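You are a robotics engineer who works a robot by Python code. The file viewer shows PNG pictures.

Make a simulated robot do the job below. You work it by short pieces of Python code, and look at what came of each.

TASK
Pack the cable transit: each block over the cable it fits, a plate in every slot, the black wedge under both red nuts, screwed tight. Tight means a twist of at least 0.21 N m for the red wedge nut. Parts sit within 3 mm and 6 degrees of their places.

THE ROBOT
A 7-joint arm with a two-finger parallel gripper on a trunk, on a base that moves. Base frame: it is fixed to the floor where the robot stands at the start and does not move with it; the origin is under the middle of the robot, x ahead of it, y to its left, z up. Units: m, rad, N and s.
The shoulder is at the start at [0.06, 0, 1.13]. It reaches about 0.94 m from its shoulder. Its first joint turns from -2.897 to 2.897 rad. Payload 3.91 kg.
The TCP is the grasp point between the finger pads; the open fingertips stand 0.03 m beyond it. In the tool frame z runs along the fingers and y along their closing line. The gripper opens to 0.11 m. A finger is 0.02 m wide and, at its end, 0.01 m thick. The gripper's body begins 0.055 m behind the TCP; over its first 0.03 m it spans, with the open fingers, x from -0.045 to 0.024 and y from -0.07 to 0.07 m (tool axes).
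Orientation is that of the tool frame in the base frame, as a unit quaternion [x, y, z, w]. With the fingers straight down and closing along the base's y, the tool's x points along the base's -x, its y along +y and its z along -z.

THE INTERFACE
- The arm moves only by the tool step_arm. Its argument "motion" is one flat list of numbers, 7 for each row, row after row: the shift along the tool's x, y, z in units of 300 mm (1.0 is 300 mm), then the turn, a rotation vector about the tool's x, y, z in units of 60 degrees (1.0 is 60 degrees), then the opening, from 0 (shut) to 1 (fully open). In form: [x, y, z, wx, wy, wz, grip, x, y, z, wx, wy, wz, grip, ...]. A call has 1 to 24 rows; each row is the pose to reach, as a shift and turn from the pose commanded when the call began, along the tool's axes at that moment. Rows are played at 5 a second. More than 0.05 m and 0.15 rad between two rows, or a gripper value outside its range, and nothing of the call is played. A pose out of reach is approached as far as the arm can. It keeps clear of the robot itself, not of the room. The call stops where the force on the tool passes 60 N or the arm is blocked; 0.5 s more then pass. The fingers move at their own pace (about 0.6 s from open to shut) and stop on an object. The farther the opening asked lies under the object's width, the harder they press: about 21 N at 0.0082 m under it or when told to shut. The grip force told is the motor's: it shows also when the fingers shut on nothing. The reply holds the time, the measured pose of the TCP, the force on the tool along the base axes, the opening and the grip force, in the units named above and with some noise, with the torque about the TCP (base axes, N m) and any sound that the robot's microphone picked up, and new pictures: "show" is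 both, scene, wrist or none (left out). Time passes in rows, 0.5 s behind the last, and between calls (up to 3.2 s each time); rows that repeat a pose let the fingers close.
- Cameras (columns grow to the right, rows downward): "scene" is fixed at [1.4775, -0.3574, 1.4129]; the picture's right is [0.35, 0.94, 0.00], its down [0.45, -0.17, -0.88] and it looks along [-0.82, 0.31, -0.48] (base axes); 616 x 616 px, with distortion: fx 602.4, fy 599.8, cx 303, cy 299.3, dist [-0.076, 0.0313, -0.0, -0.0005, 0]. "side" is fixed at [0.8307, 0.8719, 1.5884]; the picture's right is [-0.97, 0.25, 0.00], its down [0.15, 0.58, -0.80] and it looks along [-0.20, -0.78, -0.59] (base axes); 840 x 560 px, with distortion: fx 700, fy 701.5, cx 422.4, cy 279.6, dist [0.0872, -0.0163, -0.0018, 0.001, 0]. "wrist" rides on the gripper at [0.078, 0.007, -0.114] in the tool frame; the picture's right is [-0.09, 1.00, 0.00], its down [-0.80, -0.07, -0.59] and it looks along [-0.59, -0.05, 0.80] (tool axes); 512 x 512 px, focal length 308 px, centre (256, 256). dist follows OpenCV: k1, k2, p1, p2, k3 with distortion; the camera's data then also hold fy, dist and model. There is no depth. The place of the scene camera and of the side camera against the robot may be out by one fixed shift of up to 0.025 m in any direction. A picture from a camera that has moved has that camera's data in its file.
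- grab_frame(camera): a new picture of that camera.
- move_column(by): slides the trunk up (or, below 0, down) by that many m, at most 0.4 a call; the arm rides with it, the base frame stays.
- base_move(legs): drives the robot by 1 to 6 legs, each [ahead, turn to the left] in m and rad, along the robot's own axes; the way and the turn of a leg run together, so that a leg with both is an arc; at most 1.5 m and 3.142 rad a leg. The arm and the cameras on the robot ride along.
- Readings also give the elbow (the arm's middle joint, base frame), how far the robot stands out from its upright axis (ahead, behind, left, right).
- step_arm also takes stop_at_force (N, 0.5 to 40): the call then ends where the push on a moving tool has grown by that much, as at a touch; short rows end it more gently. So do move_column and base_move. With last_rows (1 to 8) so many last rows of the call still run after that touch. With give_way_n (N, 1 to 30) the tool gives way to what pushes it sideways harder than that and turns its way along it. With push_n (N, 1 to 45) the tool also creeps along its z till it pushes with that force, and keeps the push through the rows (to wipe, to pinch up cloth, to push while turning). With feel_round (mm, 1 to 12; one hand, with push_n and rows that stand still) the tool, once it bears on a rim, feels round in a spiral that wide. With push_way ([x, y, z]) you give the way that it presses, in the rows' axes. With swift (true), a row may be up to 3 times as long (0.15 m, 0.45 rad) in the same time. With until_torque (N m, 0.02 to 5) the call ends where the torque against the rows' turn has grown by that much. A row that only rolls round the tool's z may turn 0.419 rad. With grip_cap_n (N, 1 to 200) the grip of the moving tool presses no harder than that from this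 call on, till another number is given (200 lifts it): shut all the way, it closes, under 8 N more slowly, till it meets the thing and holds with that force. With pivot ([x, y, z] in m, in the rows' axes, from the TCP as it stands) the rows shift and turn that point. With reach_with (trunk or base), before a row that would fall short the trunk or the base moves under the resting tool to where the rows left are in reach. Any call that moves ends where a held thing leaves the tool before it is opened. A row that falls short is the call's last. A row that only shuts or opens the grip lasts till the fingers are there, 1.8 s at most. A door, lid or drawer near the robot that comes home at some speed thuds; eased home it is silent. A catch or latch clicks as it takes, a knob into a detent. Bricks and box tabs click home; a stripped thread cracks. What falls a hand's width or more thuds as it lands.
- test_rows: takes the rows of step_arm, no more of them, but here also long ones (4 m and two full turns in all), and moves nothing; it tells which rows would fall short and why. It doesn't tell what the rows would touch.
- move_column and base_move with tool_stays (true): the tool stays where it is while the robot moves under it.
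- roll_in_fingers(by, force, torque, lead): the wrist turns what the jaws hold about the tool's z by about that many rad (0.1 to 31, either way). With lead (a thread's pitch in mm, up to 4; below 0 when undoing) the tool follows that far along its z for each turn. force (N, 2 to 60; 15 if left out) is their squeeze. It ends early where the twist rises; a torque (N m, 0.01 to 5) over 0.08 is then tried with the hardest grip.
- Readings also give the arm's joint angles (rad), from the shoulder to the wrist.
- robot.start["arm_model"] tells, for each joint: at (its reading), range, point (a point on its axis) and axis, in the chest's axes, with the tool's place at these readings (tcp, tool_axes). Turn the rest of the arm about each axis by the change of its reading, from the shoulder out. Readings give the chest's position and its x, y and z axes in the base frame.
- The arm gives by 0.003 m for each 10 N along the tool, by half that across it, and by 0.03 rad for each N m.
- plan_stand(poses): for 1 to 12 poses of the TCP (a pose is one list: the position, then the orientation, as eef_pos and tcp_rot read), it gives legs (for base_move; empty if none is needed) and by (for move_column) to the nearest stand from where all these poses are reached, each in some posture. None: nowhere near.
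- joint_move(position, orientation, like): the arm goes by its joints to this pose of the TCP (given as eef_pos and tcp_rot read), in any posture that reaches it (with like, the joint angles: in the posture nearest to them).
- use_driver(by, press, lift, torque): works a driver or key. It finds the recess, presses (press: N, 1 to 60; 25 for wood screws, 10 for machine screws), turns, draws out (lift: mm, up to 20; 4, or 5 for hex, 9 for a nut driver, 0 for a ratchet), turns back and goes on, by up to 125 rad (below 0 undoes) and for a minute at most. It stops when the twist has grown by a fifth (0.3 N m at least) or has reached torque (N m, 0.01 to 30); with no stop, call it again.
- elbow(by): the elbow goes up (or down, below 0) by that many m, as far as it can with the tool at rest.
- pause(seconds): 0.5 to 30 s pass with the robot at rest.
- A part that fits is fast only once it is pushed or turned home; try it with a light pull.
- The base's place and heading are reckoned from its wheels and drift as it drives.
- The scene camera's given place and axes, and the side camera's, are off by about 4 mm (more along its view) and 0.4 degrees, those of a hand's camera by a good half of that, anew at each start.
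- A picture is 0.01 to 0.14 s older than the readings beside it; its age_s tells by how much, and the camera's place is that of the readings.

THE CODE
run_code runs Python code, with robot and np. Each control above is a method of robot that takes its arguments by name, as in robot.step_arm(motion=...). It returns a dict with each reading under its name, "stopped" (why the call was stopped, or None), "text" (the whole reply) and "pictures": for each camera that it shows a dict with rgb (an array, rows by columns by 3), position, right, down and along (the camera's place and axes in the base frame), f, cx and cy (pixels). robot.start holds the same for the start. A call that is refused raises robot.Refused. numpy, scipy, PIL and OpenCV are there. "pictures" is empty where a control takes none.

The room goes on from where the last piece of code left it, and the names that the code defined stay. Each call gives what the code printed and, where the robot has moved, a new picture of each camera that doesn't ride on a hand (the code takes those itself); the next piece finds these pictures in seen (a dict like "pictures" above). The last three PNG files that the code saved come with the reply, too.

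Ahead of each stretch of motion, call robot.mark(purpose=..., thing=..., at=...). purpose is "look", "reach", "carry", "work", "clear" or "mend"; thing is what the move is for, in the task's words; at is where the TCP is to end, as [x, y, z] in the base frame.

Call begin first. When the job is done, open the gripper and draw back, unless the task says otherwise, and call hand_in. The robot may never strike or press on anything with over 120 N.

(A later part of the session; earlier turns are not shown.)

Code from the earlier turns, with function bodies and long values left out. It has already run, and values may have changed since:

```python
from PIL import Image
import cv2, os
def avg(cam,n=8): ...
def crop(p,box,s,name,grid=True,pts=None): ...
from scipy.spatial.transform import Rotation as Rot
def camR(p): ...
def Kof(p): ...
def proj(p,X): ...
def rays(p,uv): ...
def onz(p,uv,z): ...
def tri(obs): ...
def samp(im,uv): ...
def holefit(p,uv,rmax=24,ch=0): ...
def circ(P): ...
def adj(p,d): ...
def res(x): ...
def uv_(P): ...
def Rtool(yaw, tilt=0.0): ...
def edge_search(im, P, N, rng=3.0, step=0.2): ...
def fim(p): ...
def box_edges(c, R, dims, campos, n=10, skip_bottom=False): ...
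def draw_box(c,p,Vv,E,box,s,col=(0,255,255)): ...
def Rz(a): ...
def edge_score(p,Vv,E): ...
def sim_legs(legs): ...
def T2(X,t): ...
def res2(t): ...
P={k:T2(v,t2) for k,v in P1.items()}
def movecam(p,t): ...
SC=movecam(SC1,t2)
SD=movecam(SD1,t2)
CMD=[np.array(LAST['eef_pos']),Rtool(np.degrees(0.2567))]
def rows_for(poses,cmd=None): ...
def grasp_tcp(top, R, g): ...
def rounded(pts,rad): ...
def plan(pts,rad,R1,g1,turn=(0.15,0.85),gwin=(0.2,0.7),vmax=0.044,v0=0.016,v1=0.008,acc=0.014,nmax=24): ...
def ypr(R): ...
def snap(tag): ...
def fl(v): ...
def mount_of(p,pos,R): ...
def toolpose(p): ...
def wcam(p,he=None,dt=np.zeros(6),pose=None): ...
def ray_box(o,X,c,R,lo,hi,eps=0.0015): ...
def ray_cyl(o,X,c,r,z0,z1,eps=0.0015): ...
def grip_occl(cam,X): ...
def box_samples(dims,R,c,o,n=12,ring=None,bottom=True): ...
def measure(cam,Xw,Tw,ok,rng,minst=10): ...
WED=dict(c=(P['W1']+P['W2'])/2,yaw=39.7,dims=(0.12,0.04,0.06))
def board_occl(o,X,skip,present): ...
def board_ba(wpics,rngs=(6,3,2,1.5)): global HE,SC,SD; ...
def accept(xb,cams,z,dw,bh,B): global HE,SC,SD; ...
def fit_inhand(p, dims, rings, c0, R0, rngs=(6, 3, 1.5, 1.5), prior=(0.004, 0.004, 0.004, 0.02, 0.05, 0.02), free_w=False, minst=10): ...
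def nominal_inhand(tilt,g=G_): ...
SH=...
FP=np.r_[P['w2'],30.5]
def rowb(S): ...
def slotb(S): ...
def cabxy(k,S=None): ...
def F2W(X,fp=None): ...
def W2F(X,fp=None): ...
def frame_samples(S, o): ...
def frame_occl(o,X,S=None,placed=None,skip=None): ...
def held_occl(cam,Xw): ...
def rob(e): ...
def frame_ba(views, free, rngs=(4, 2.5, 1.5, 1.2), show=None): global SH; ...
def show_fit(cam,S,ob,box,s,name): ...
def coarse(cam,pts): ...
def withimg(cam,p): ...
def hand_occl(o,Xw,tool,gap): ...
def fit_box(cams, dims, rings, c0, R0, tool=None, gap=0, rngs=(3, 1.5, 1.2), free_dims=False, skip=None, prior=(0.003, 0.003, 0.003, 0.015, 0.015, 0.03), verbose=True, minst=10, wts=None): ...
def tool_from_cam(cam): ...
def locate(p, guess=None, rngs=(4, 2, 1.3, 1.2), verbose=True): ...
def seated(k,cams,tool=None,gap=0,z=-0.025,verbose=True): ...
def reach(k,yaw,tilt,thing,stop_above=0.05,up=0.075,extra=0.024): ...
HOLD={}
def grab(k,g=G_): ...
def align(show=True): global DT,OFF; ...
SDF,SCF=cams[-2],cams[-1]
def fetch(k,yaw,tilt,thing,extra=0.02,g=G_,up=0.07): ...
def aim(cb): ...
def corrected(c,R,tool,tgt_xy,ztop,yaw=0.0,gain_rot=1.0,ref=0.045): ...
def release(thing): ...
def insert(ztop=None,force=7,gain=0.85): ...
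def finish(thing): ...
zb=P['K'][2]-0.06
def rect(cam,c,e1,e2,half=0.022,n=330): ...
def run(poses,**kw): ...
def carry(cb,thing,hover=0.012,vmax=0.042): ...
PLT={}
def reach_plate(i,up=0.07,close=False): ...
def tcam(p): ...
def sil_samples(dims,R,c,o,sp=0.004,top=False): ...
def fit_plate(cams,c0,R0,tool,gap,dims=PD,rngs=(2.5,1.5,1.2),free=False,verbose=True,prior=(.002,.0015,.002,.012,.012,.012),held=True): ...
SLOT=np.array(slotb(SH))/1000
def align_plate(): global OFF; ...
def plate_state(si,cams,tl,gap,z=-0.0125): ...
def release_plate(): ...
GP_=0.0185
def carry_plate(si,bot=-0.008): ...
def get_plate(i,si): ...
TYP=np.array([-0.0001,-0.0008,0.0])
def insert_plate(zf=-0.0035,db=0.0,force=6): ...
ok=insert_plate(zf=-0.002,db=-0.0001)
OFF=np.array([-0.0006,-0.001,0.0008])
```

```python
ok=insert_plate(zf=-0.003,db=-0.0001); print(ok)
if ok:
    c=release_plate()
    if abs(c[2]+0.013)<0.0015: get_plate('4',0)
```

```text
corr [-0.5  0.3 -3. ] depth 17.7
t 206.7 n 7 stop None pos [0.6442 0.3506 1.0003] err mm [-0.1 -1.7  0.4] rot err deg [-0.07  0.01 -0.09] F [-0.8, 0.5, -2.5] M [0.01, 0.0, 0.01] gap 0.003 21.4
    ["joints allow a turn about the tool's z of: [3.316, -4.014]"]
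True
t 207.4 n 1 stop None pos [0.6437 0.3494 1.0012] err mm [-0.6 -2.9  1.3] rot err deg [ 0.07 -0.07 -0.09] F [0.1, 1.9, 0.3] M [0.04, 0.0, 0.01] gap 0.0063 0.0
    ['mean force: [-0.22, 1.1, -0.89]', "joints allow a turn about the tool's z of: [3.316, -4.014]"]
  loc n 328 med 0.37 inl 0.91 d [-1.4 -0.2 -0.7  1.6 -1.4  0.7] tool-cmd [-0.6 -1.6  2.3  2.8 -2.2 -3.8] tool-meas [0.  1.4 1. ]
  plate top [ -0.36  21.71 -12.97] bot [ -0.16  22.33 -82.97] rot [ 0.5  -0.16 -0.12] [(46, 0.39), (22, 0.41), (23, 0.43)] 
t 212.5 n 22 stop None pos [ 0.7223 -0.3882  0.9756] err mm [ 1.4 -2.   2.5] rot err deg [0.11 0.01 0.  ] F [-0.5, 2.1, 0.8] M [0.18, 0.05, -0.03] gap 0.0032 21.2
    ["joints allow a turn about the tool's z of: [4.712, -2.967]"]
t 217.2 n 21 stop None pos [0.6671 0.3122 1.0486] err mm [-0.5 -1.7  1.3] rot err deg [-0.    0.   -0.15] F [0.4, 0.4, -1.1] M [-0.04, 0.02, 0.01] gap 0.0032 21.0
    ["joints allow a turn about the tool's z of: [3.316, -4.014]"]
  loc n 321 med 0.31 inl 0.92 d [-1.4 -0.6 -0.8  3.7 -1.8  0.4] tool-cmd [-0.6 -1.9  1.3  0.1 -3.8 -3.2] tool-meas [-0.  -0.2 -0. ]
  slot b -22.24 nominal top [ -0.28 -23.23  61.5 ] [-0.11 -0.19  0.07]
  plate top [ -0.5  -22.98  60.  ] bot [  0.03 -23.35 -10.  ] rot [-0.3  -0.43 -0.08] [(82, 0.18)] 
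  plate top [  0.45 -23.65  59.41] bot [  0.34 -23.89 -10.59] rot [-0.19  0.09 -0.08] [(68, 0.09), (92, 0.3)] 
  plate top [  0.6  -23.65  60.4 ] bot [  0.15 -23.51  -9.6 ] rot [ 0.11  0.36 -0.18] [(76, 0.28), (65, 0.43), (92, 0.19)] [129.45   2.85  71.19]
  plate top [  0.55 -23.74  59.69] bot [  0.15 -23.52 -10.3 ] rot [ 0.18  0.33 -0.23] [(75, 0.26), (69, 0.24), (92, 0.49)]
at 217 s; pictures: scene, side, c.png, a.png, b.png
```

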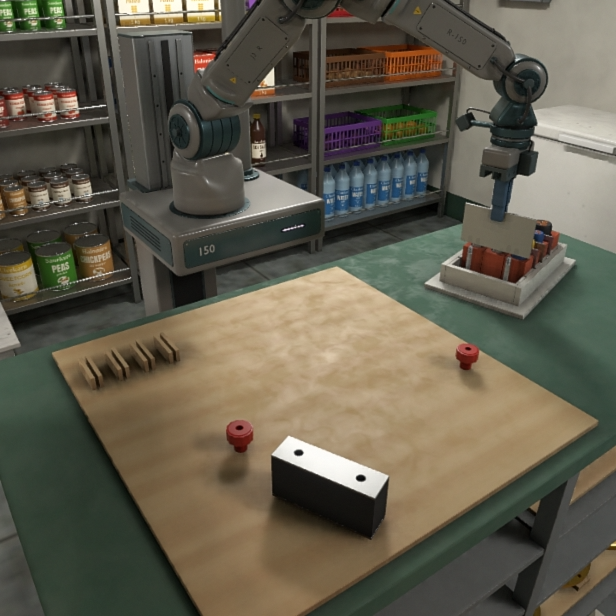

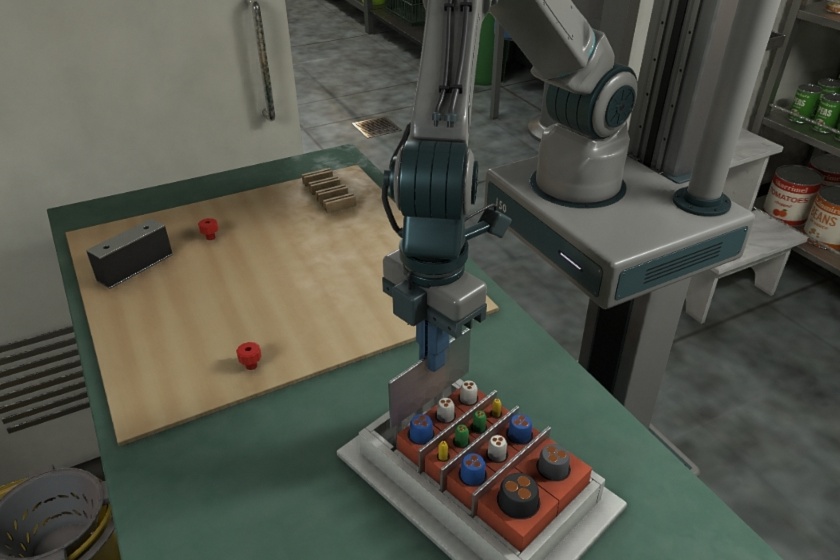

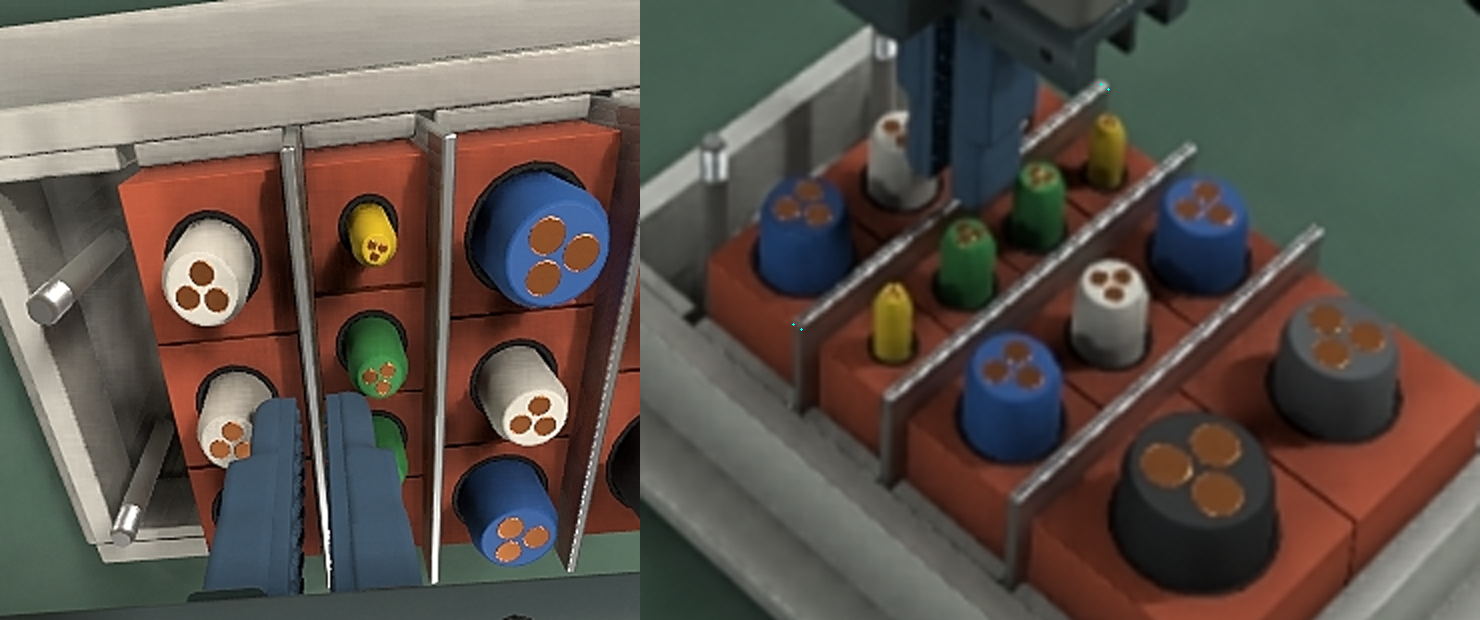

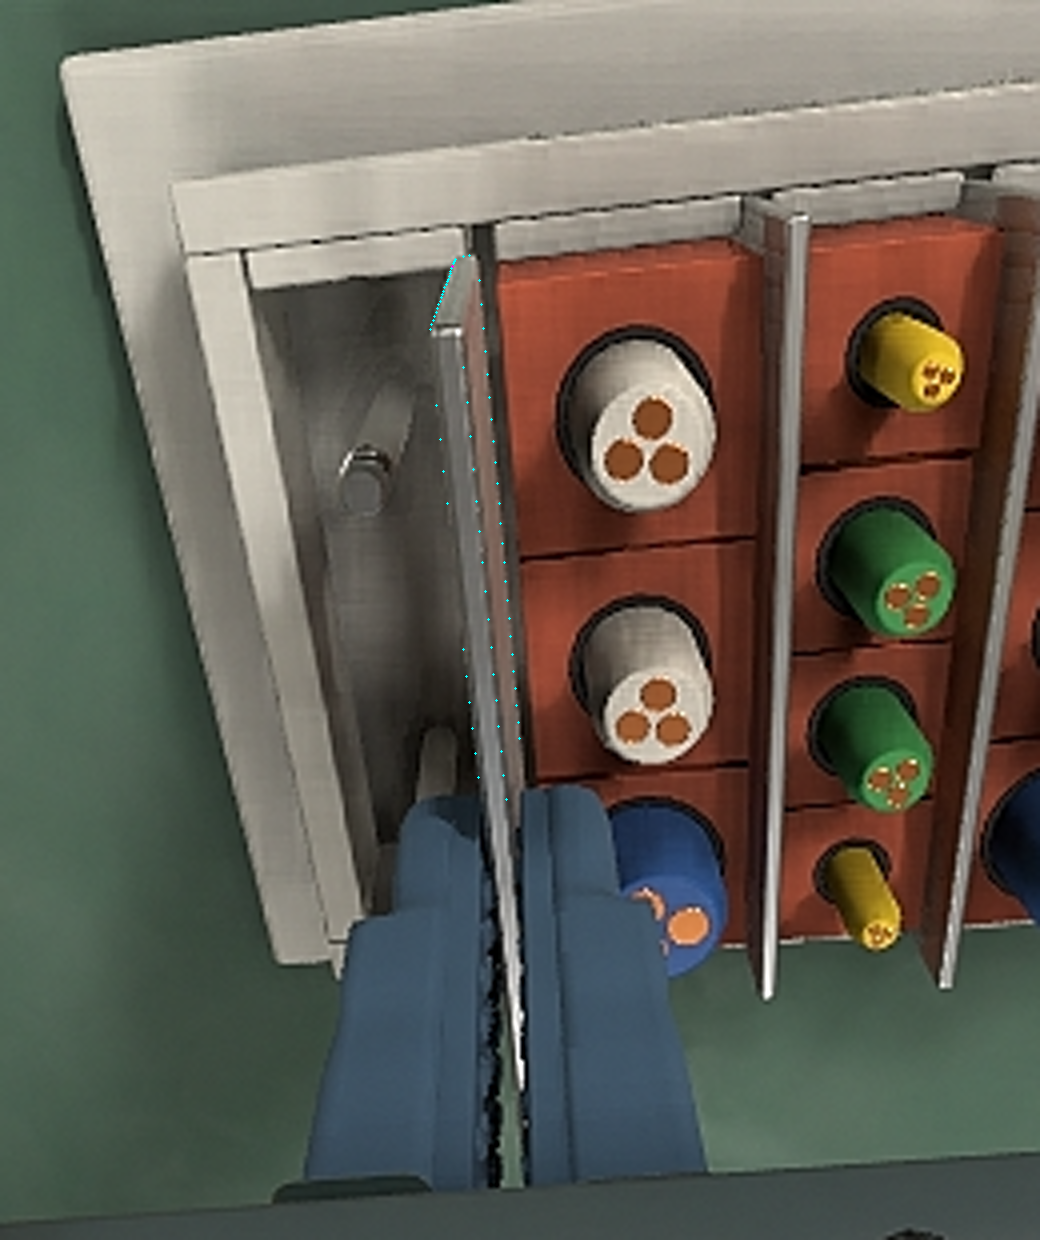

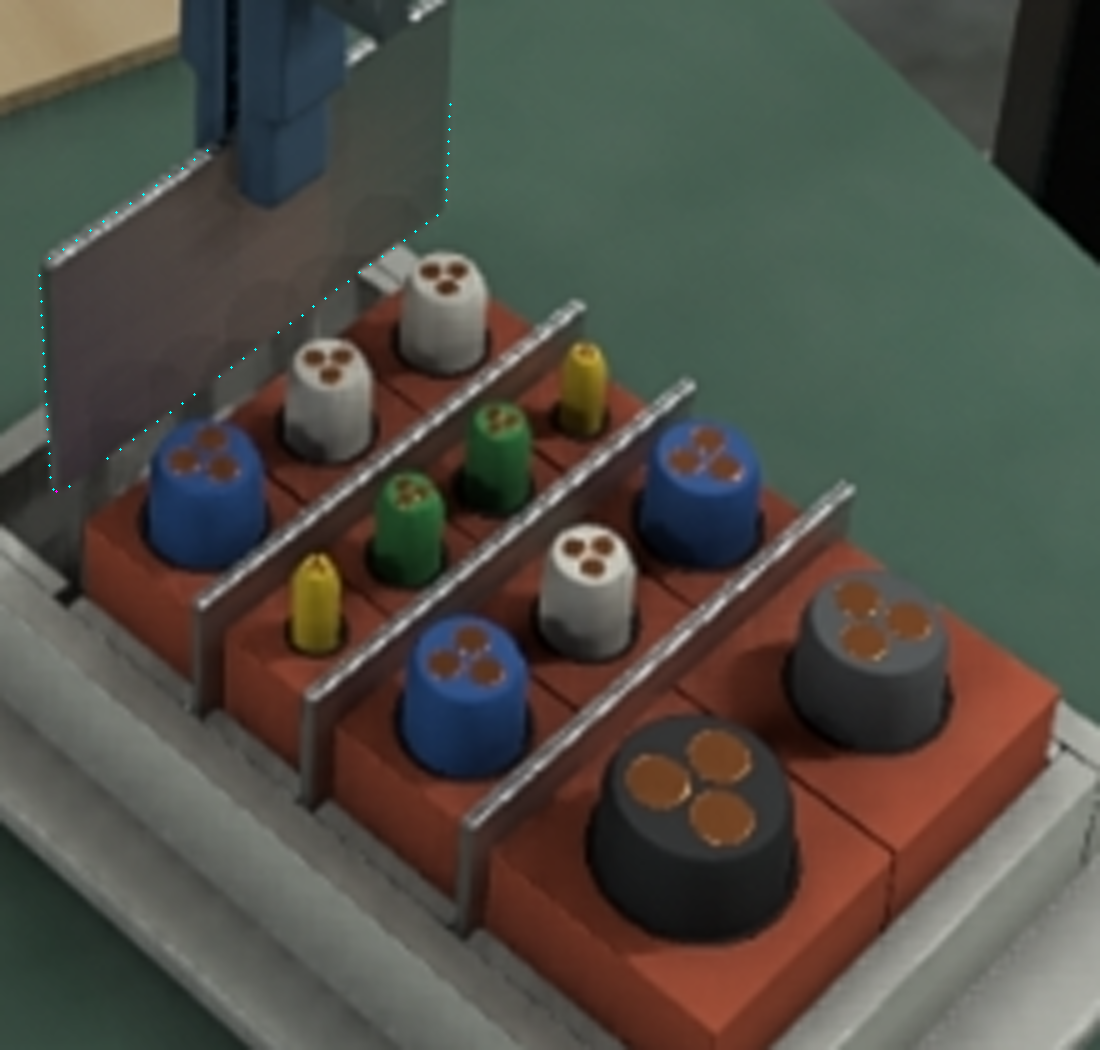

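```python
TYP=np.array([-0.0002,-0.0012,0.0])
ok=insert_plate(zf=-0.004,db=0.0); print(ok)
if ok: c=release_plate()
```

```text
corr [-1.   1.2 -3. ] depth 16.7
t 219.6 n 7 stop None pos [0.6669 0.3134 0.9997] err mm [ 0.7 -1.  -0.6] rot err deg [-0.01  0.27 -0.17] F [0.6, -0.1, -2.1] M [0.0, 0.05, 0.01] gap 0.0032 21.2
    ["joints allow a turn about the tool's z of: [3.316, -4.014]"]
True
t 220.5 n 1 stop None pos [0.6672 0.3137 0.9996] err mm [ 1.  -0.7 -0.7] rot err deg [-0.2   0.09 -0.06] F [0.8, -0.6, -0.4] M [-0.02, -0.04, 0.0] gap 0.0062 0.0
    ['mean force: [0.54, -0.95, -0.8]', "joints allow a turn about the tool's z of: [3.316, -4.014]"]
  loc n 252 med 0.32 inl 0.92 d [-1.4 -0.9 -0.4  2.4 -1.7  1.4] tool-cmd [-0.4 -1.8  1.  -3.7 -0.9 -0.7] tool-meas [-1.4 -1.1  1.7]
  plate top [ -0.82 -22.41 -10.81] bot [ -0.74 -22.63 -80.81] rot [-0.18 -0.07  0.26] [(46, 0.66), (23, 0.27), (40, 0.54)]
at 221 s; pictures: scene, side, a.png, c.png
```

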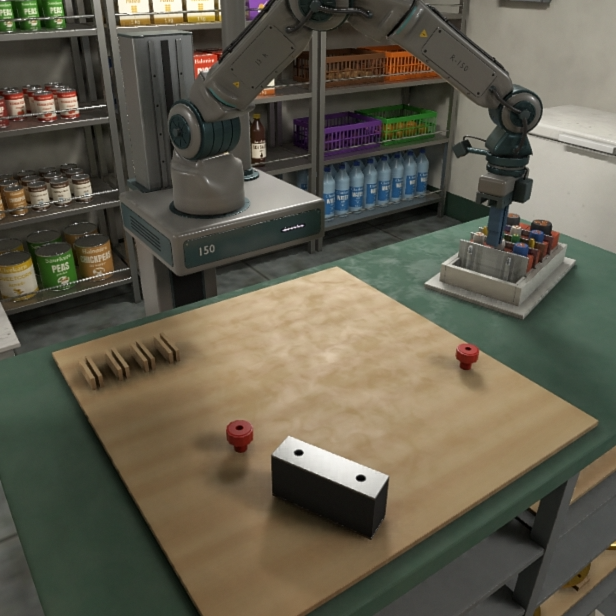

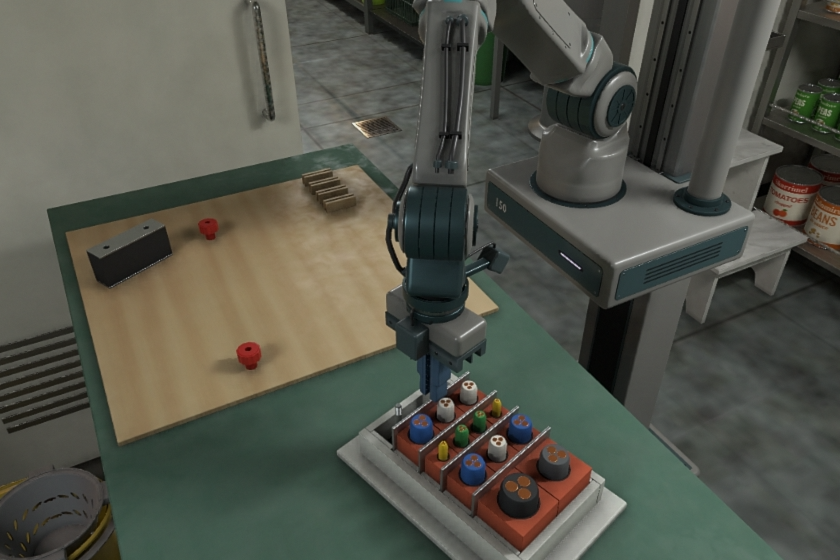

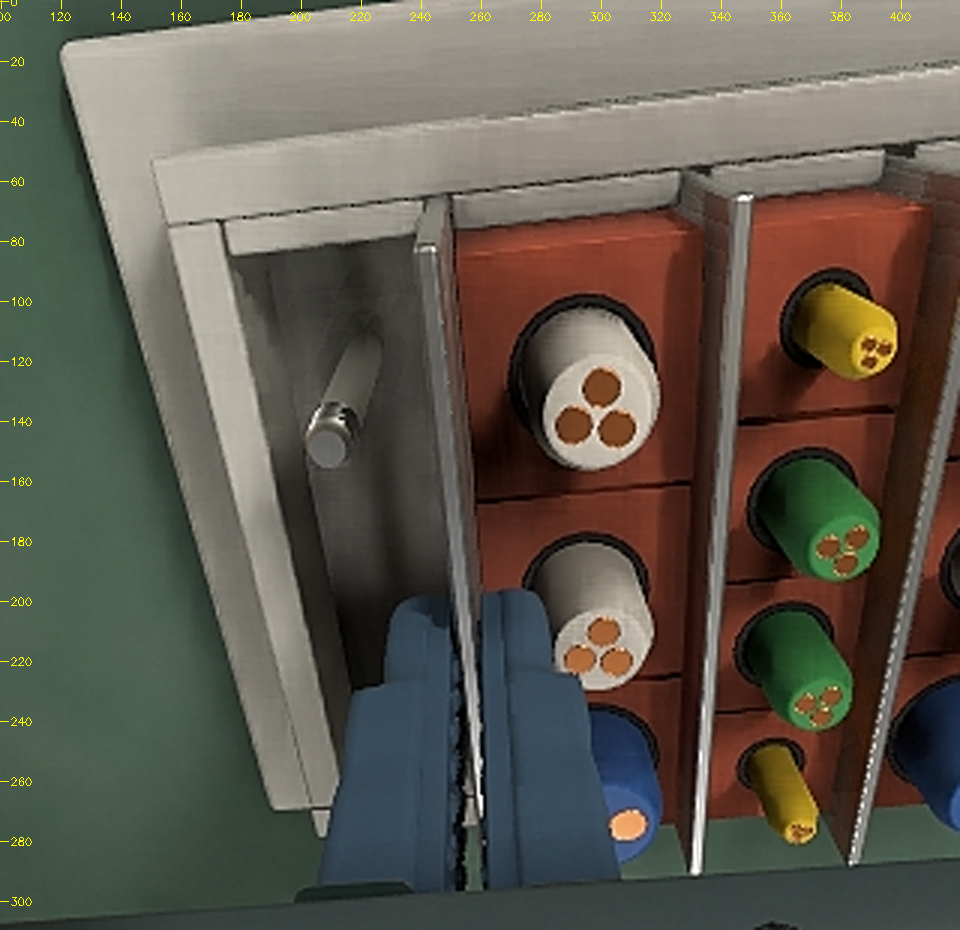

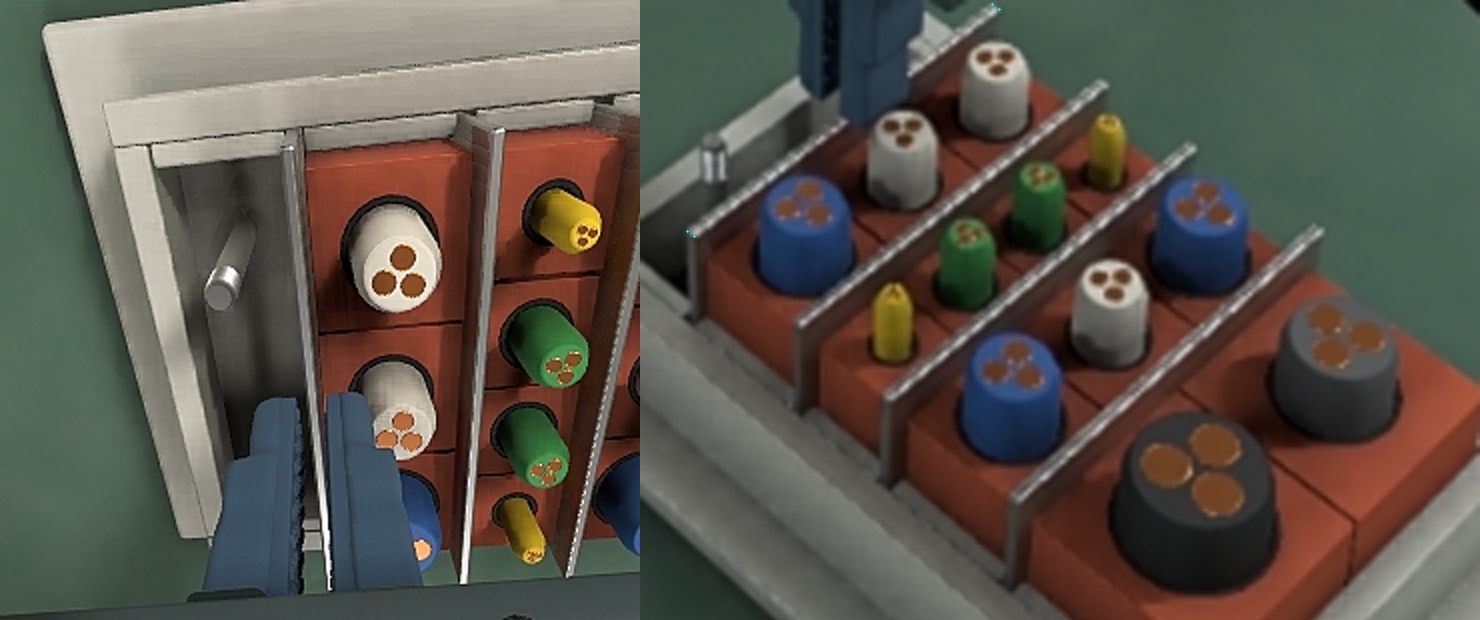

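```python
SD4=avg('side',8); SC4=avg('scene',8); sd=withimg(SDF,SD4)
# height of each plate's top from its bright top edge in the side picture (plate taken at its slot's middle)
g=sd['f32'].mean(2)
for si in range(4):
    out=[]
    for a0,a1 in((-0.06,-0.02),(0.02,0.06)):
        zs=np.arange(-0.019,-0.006,0.0001); a=np.linspace(a0,a1,60)
        s=np.array([samp(g,proj(sd,F2W(np.c_[a,0*a+SLOT[si],0*a+z]))).mean() for z in zs]); w=np.clip(s-(0.7*s.max()+0.3*np.median(s)),0,None); out.append(round((w*zs).sum()/w.sum()*1000,1))
    print(si,out)
sdb=withimg(SD,SD4); scb=withimg(SC,SC4)
WD=(0.119,0.036,0.06); wr=[((-0.0361,0),0.005),((0.0361,0),0.005)]
cW,RW,obs=fit_box([sdb,scb],WD,wr,WED['c'],Rz(WED['yaw']),rngs=(3,2,1.5,1.2),free_dims=True); print(cW,np.degrees(Rot.from_matrix(RW).as_rotvec()),np.linalg.norm(P['W1']-P['W2']),WED)
crop(scb,(262,425,398,545),9,'a.png'); crop(sdb,(78,208,182,296),11,'b.png')
Image.fromarray(np.concatenate([cv2.resize(scb['rgb'][412:458,218:262],None,fx=12,fy=12,interpolation=cv2.INTER_CUBIC),cv2.resize(sdb['rgb'][332:378,228:272],None,fx=12,fy=12,interpolation=cv2.INTER_CUBIC)],1)).save('c.png')
```

```text
0 [np.float64(-11.0), np.float64(-11.7)]
1 [np.float64(-11.3), np.float64(-11.6)]
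2 [np.float64(-11.6), np.float64(-11.9)]
3 [np.float64(-12.9), np.float64(-13.1)]
  top [  86.69 -624.83  -24.47] bot [  86.87 -625.91  -84.46] rot [-1.04 -0.09  8.82] [(200, 0.23), (212, 0.21)] [117.97  35.29  59.97]
[ 1.0479 -0.1615  0.9511] [-0.9999 -0.3654 39.3175] 0.07190854011441858 {'c': array([ 1.0479, -0.1616,  0.9513]), 'yaw': np.float64(39.09751228412889), 'dims': (0.12, 0.04, 0.06)}
at 221 s; pictures: a.png, b.png, c.png
```

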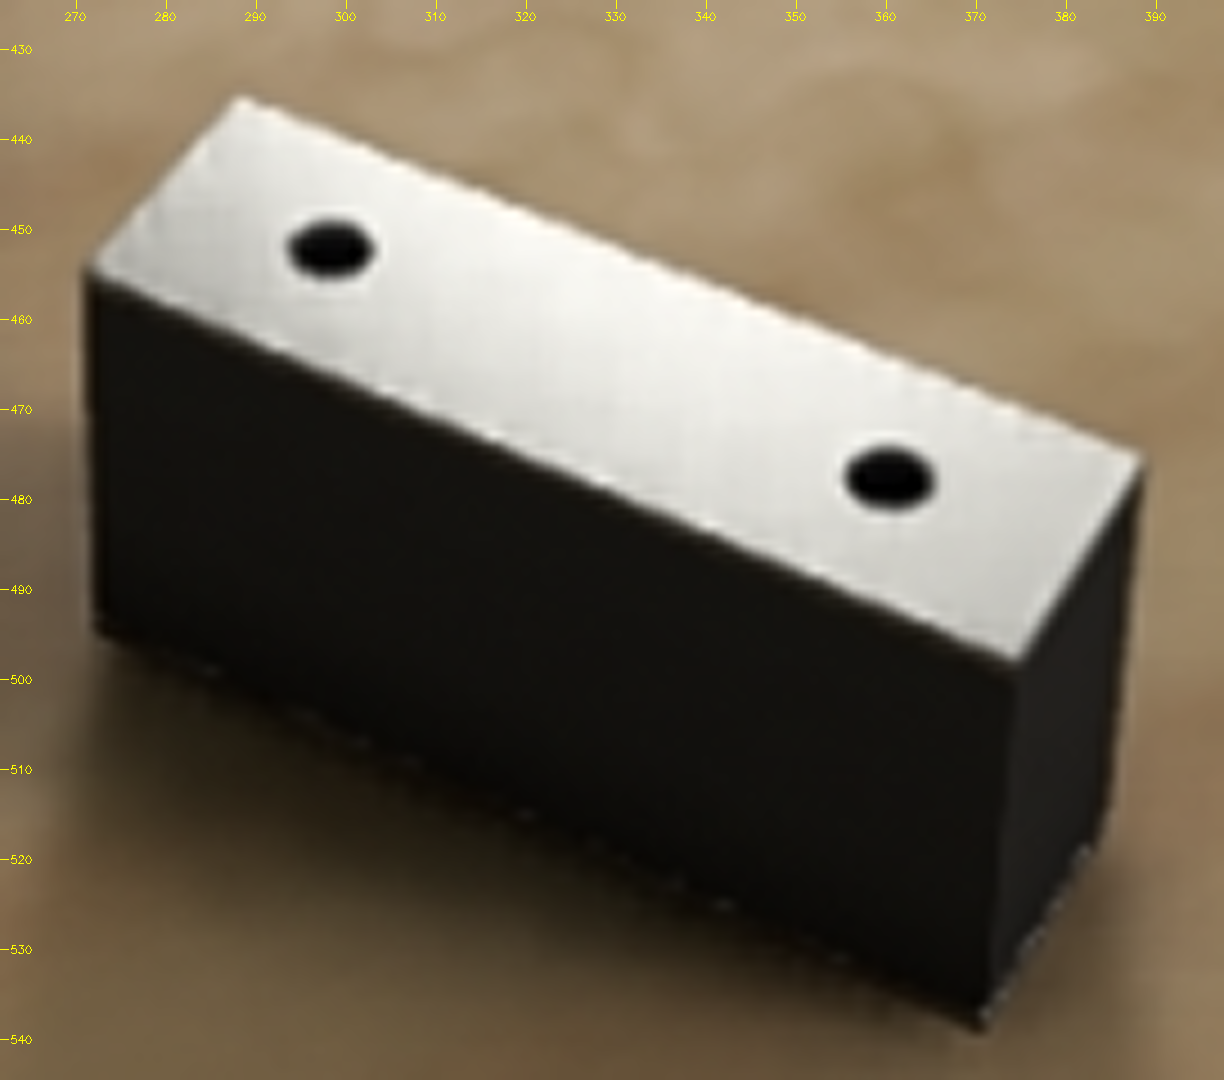

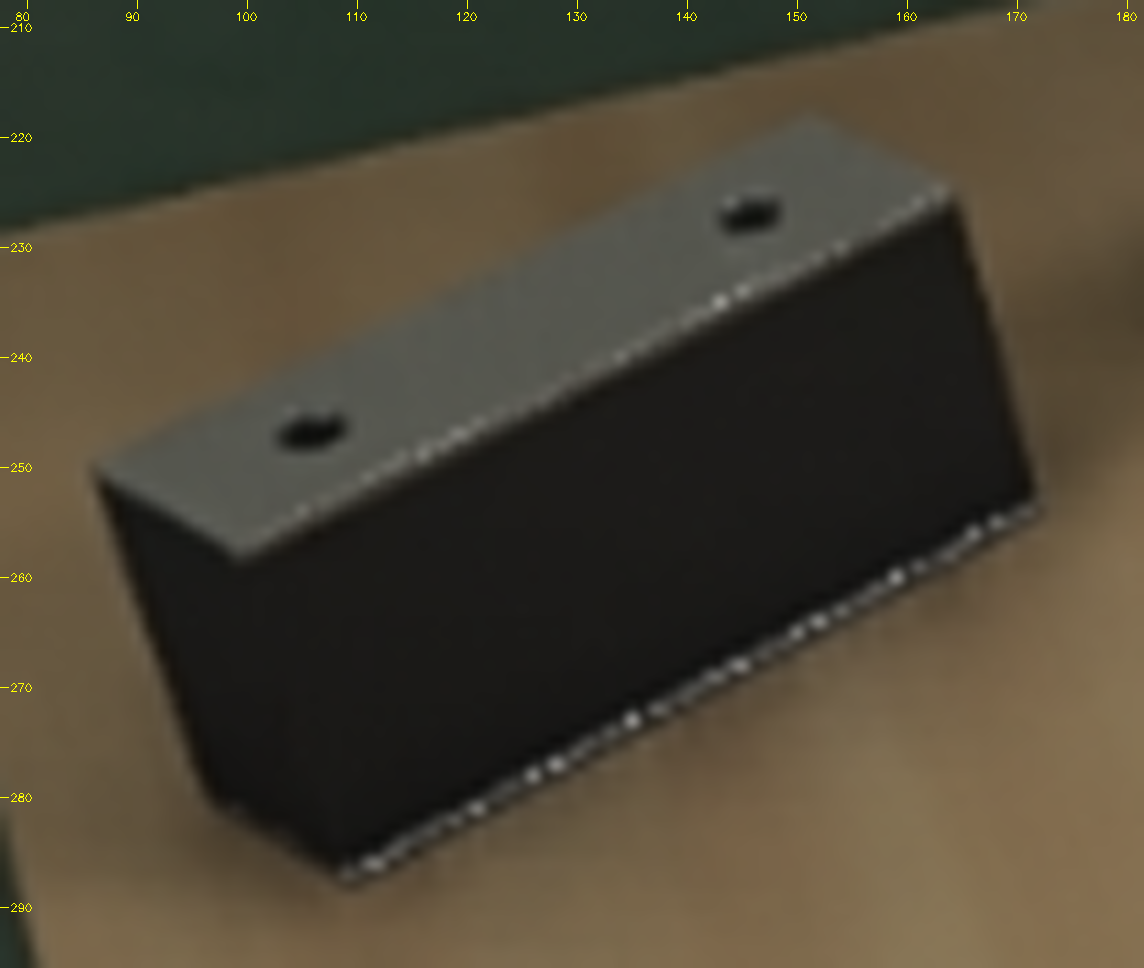

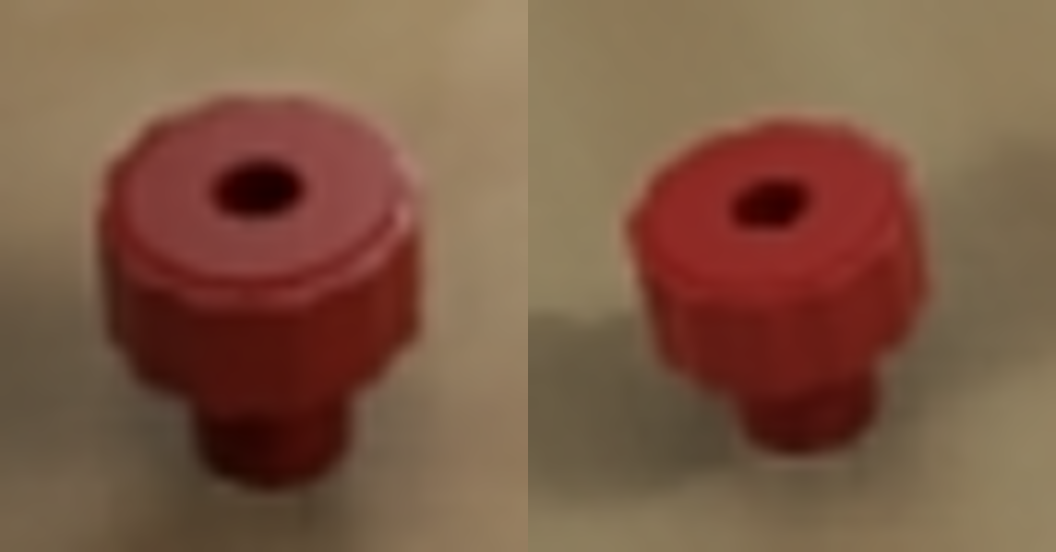

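```python
WD=(0.118,0.0352,0.06); wr=[((-0.036,0),0.005),((0.036,0),0.005)]
yw=39.2; tlw=19; gW=0.020; R=Rtool(yw,tlw); cW=np.r_[cW[:2],zb+0.06]; gp=grasp_tcp(cW+0.003*Rz(yw)[:,0],R,gW)+[0,0.001,0]; p0=CMD[0].copy(); zc=p0[2]+0.055
robot.mark(purpose='reach',thing='black wedge',at=fl(gp))
L=np.linalg.norm(gp[:2]-p0[:2])+2*zc-p0[2]-gp[2]
ps=plan([np.r_[p0[:2],zc],np.r_[gp[:2],zc],gp],[(0.03,0.07),(0.08,zc-gp[2]-0.045)],R,(0.035+0.02)/0.11,turn=(0.05/L,1-0.15/L),gwin=(0.06/L,1),vmax=0.049,v0=0.018,v1=0.003,acc=0.012)
tr=robot.test_rows(motion=rows_for(ps))['text']; print(len(ps),tr); assert 'every row' in tr
r=run(ps+[(gp,R,0.0)]); print(r['joint angles'],r['chest position'])
p=snap('gripW'); c0=R.inv().apply(cW-gp); _,R0=nominal_inhand(tlw)
c,Rb,cam=fit_inhand(p,WD,wr,c0,R0,rngs=(5,3,1.5)); HOLD.update(k='wedge',c=c,Rb=Rb,tilt=tlw,dims=WD); print(c0*1000)
im=cv2.resize(p['rgb'][:320],None,fx=2,fy=2,interpolation=cv2.INTER_CUBIC).copy(); draw_box(im,cam,*box_edges(c,Rb,WD,cam['position']),np.zeros(2),2); Image.fromarray(im).save('a.png')
```

```text
19 every row is in reach
t 225.6 n 20 stop None pos [ 1.0439 -0.1671  0.9615] err mm [ 1.3 -2.3  1.5] rot err deg [-0.22  0.1   0.11] F [-0.9, 0.6, 0.1] M [0.03, -0.08, -0.02] gap 0.0349 21.2
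    ["joints allow a turn about the tool's z of: [4.014, -2.443]"]
[0.632, 1.251, 0.733, 0.773, -0.522, 1.025, -0.634] [0.235, -0.1324, 1.1292]
inhand top [-4.35  0.38 13.16] drot deg [-0.22 -1.34 -0.08] ring 0.983 n 220 med 0.48 [(0, 0.36), (1, 0.42), (2, 0.24), (3, 0.32)]
[-3.0772 -0.7749  9.9072]
at 226 s; pictures: scene, side, a.png
```

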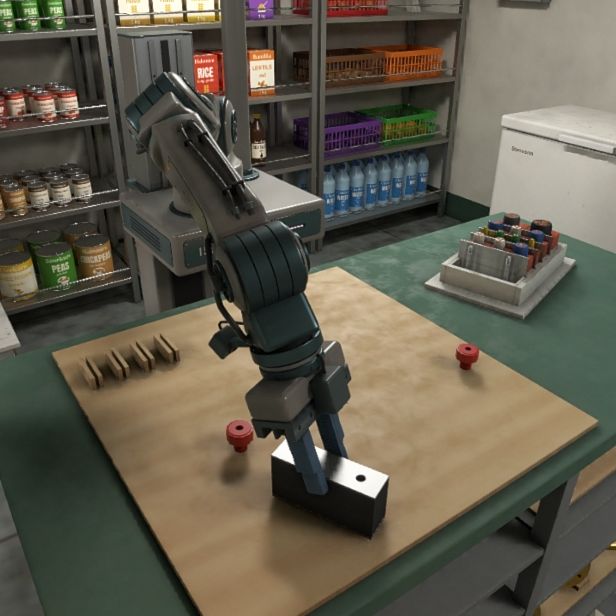

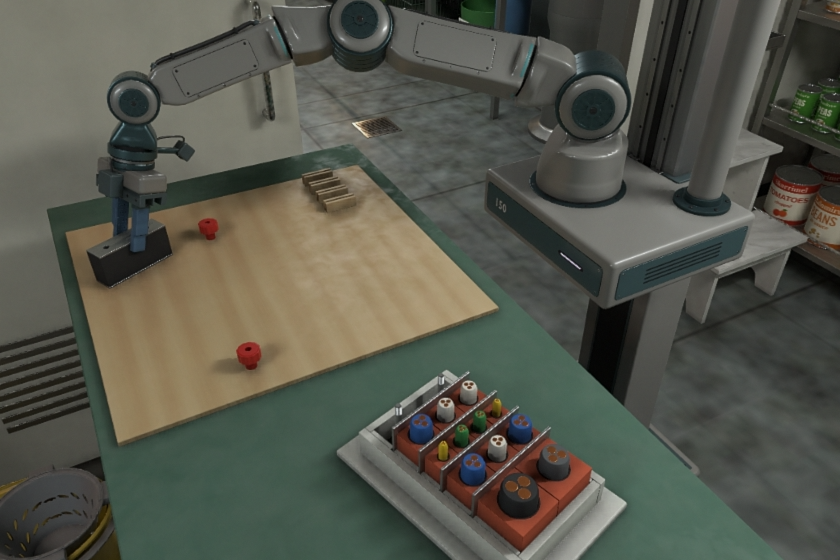

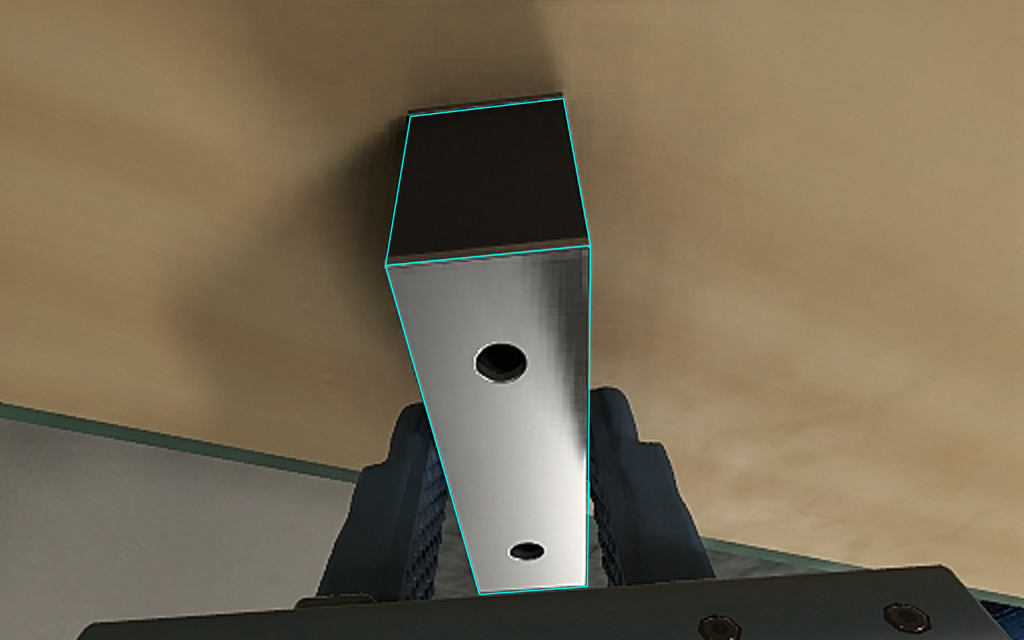

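```python
cam=tcam(p); cam['gap']=0.0349
# exact size from the close picture: wedge upright, holes 72 mm apart
def sub_corner(uv): return np.array(uv)/2-0.25
crop(p,(185,35,305,205),7,'a.png'); crop(p,(225,255,305,305),12,'b.png')
h1=holefit(p,(250,181),rmax=18)[0]; h2=holefit(p,(263.3,275.3),rmax=14)[0]; print(h1,h2)
up=R0[:,2]; o=cam['position']; v1,v2=rays(cam,[h1,h2]); t1,t2=1/(v1@up),1/(v2@up); s_=0.072/np.linalg.norm(t1*v1-t2*v2); X1,X2=o-s_*t1*v1,o-s_*t2*v2
cH=(X1+X2)/2; print('centre by holes',cH*1000,((X2-X1)@R0*1000))
def ontop(uv): v=rays(cam,uv); return ((o+v*(((cH-o)@up)/(v@up))[:,None]-cH)@R0*1000)
print(ontop([(192.6,132.8),(294.9,122.4),(239.6,296.8),(293.3,292.6)]))
```

```text
[250.2261 180.771 ] [263.2538 275.2076]
centre by holes [-3.328   0.5934 11.1801] [71.9999  0.1029  0.    ]
[[-58.928  -17.0198  -0.    ]
 [-58.9901  17.0926  -0.    ]
 [ 60.9735 -17.1946   0.    ]
 [ 60.3245  17.8063   0.    ]]
at 226 s; pictures: a.png, b.png
```

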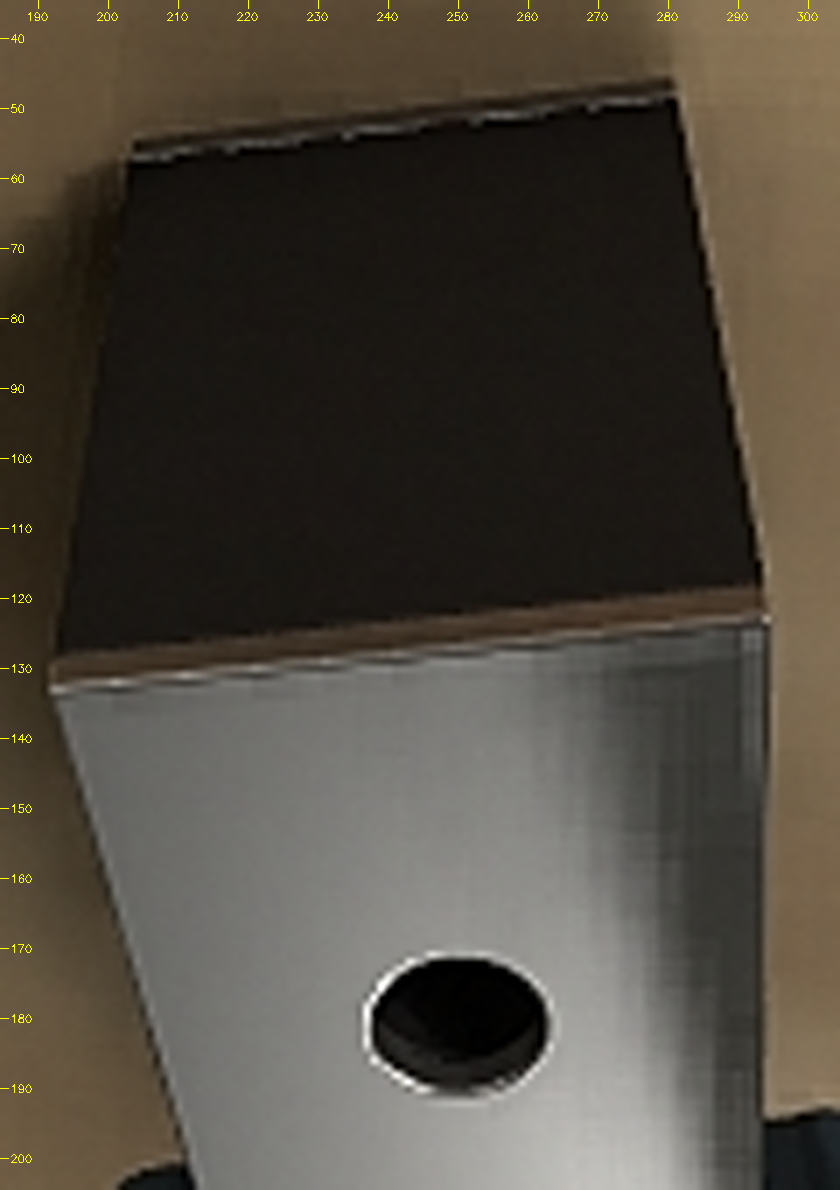

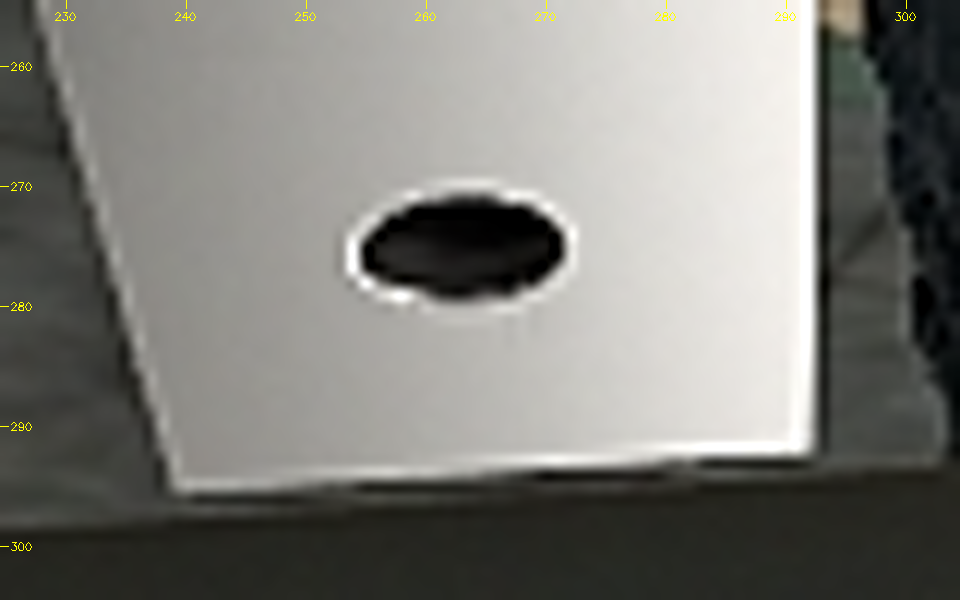

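```python
WD=(0.1188,0.0347,0.058); wr=[((-0.036,0),0.0048),((0.036,0),0.0048)]
c,Rb,cam=fit_inhand(p,WD,wr,cH,R0,rngs=(2,1.5,1.2)); HOLD.update(c=c,Rb=Rb,dims=WD)
WB=SH['sb']/1000
R=Rtool(FP[3]+0.2,tlw); hv=F2W([0,WB,0.062])-R.apply(c)-np.array([-0.0002,-0.0012,0.0003])
robot.mark(purpose='carry',thing='black wedge onto the studs',at=fl(hv-[0,0,0.05]))
p0=CMD[0].copy(); zc=hv[2]+0.022; L=np.linalg.norm(hv[:2]-p0[:2])+2*zc-p0[2]-hv[2]
ps=plan([np.r_[p0[:2],zc],np.r_[hv[:2],zc],hv],[(zc-p0[2]-0.02,0.10),(0.07,0.020)],R,0.0,turn=(0.06/L,1-0.06/L),vmax=0.038,v0=0.008,v1=0.008,acc=0.009)
tr=robot.test_rows(motion=rows_for(ps))['text']; print(len(ps),tr); assert 'every row' in tr
r=run(ps); assert r['stopped'] is None
p=snap('hovW'); c,Rb,_=fit_inhand(p,WD,wr,c,Rb,rngs=(4,2,1.2)); p['held']=(c,Rb,(0.119,0.035,0.06)); cam=locate(p); tl=cam['tool']; p['loc']=cam
sd=withimg(SDF,avg('side',4)); sc=withimg(SCF,avg('scene',4)); c0,R0=tl[0]+tl[1]@c,tl[1]@Rb
fit_box([cam],WD,wr,c0,R0,tl,p['gap']); fit_box([sd,sc],WD,wr,c0,R0,tl,p['gap']); fit_box([cam,sd,sc],WD,wr,c0,R0,tl,p['gap'],free_dims=True)
c1,R1,obs=fit_box([cam,sd,sc],WD,wr,c0,R0,tl,p['gap'],wts=[1,.8,.6]); HOLD.update(cw=c1,Rw=R1,tool=tl)
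im=cv2.resize(p['rgb'][:310],None,fx=2,fy=2,interpolation=cv2.INTER_CUBIC).copy(); X=frame_samples(SH,cam['ob'][4])[0][cam['ob'][0]]
for a,b in zip(proj(cam,F2W(X)),cam['ob'][1]): cv2.circle(im,tuple(((a+.5)*2).astype(int)),1,(0,255,255) if np.linalg.norm(a-b)<1.0 else (255,0,255),-1)
draw_box(im,cam,*box_edges(c1,R1,WD,cam['position']),np.zeros(2),2); Image.fromarray(im).save('a.png')
bx=np.array((340,290,520,470)); im=cv2.resize(sd['rgb'][bx[1]:bx[3],bx[0]:bx[2]],None,fx=5,fy=5,interpolation=cv2.INTER_CUBIC).copy(); draw_box(im,sd,*box_edges(c1,R1,WD,sd['position']),bx,5); Image.fromarray(im).save('b.png')
```

```text
inhand top [-4.1   0.4  12.42] drot deg [-0.02 -0.57 -0.05] ring 0.998 n 213 med 0.25 [(0, 0.17), (1, 0.21), (2, 0.45), (3, 0.28)]
22 every row is in reach
t 230.5 n 22 stop None pos [0.6706 0.2924 1.0463] err mm [-0.6 -0.8 -1.4] rot err deg [-0.13 -0.04  0.34] F [0.8, 0.5, -4.2] M [-0.02, 0.06, -0.03] gap 0.0349 20.9
    ["joints allow a turn about the tool's z of: [3.491, -4.189]"]
inhand top [-4.31  0.32 12.72] drot deg [-0.18 -0.16  0.02] ring 0.998 n 222 med 0.29 [(0, 0.13), (1, 0.5), (2, 0.37), (3, 0.34)]
  loc n 217 med 0.32 inl 0.99 d [-0.8 -0.4 -0.1  2.3  1.   1.5] tool-cmd [ 0.1 -0.4  0.8 -3.7  0.4  4.8] tool-meas [0.6 0.4 2.2]
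  top [  0.94 -41.91  62.2 ] bot [  1.54 -41.81   4.21] rot [ 0.1  -0.59  0.57] [(222, 0.27)] 
  top [  0.57 -42.03  62.39] bot [  0.83 -42.06   4.39] rot [-0.03 -0.26  0.62] [(138, 0.36), (170, 0.66)] 
  top [  0.53 -41.89  62.51] bot [  0.7  -42.06   4.51] rot [-0.16 -0.16  0.49] [(222, 0.24), (141, 0.36), (168, 0.49)] [119.03  34.53  55.9 ]
  top [  0.72 -41.89  62.39] bot [  1.18 -41.94   4.39] rot [-0.05 -0.45  0.57] [(222, 0.35), (137, 0.36), (169, 0.72)]
at 230 s; pictures: scene, side, a.png, b.png
```

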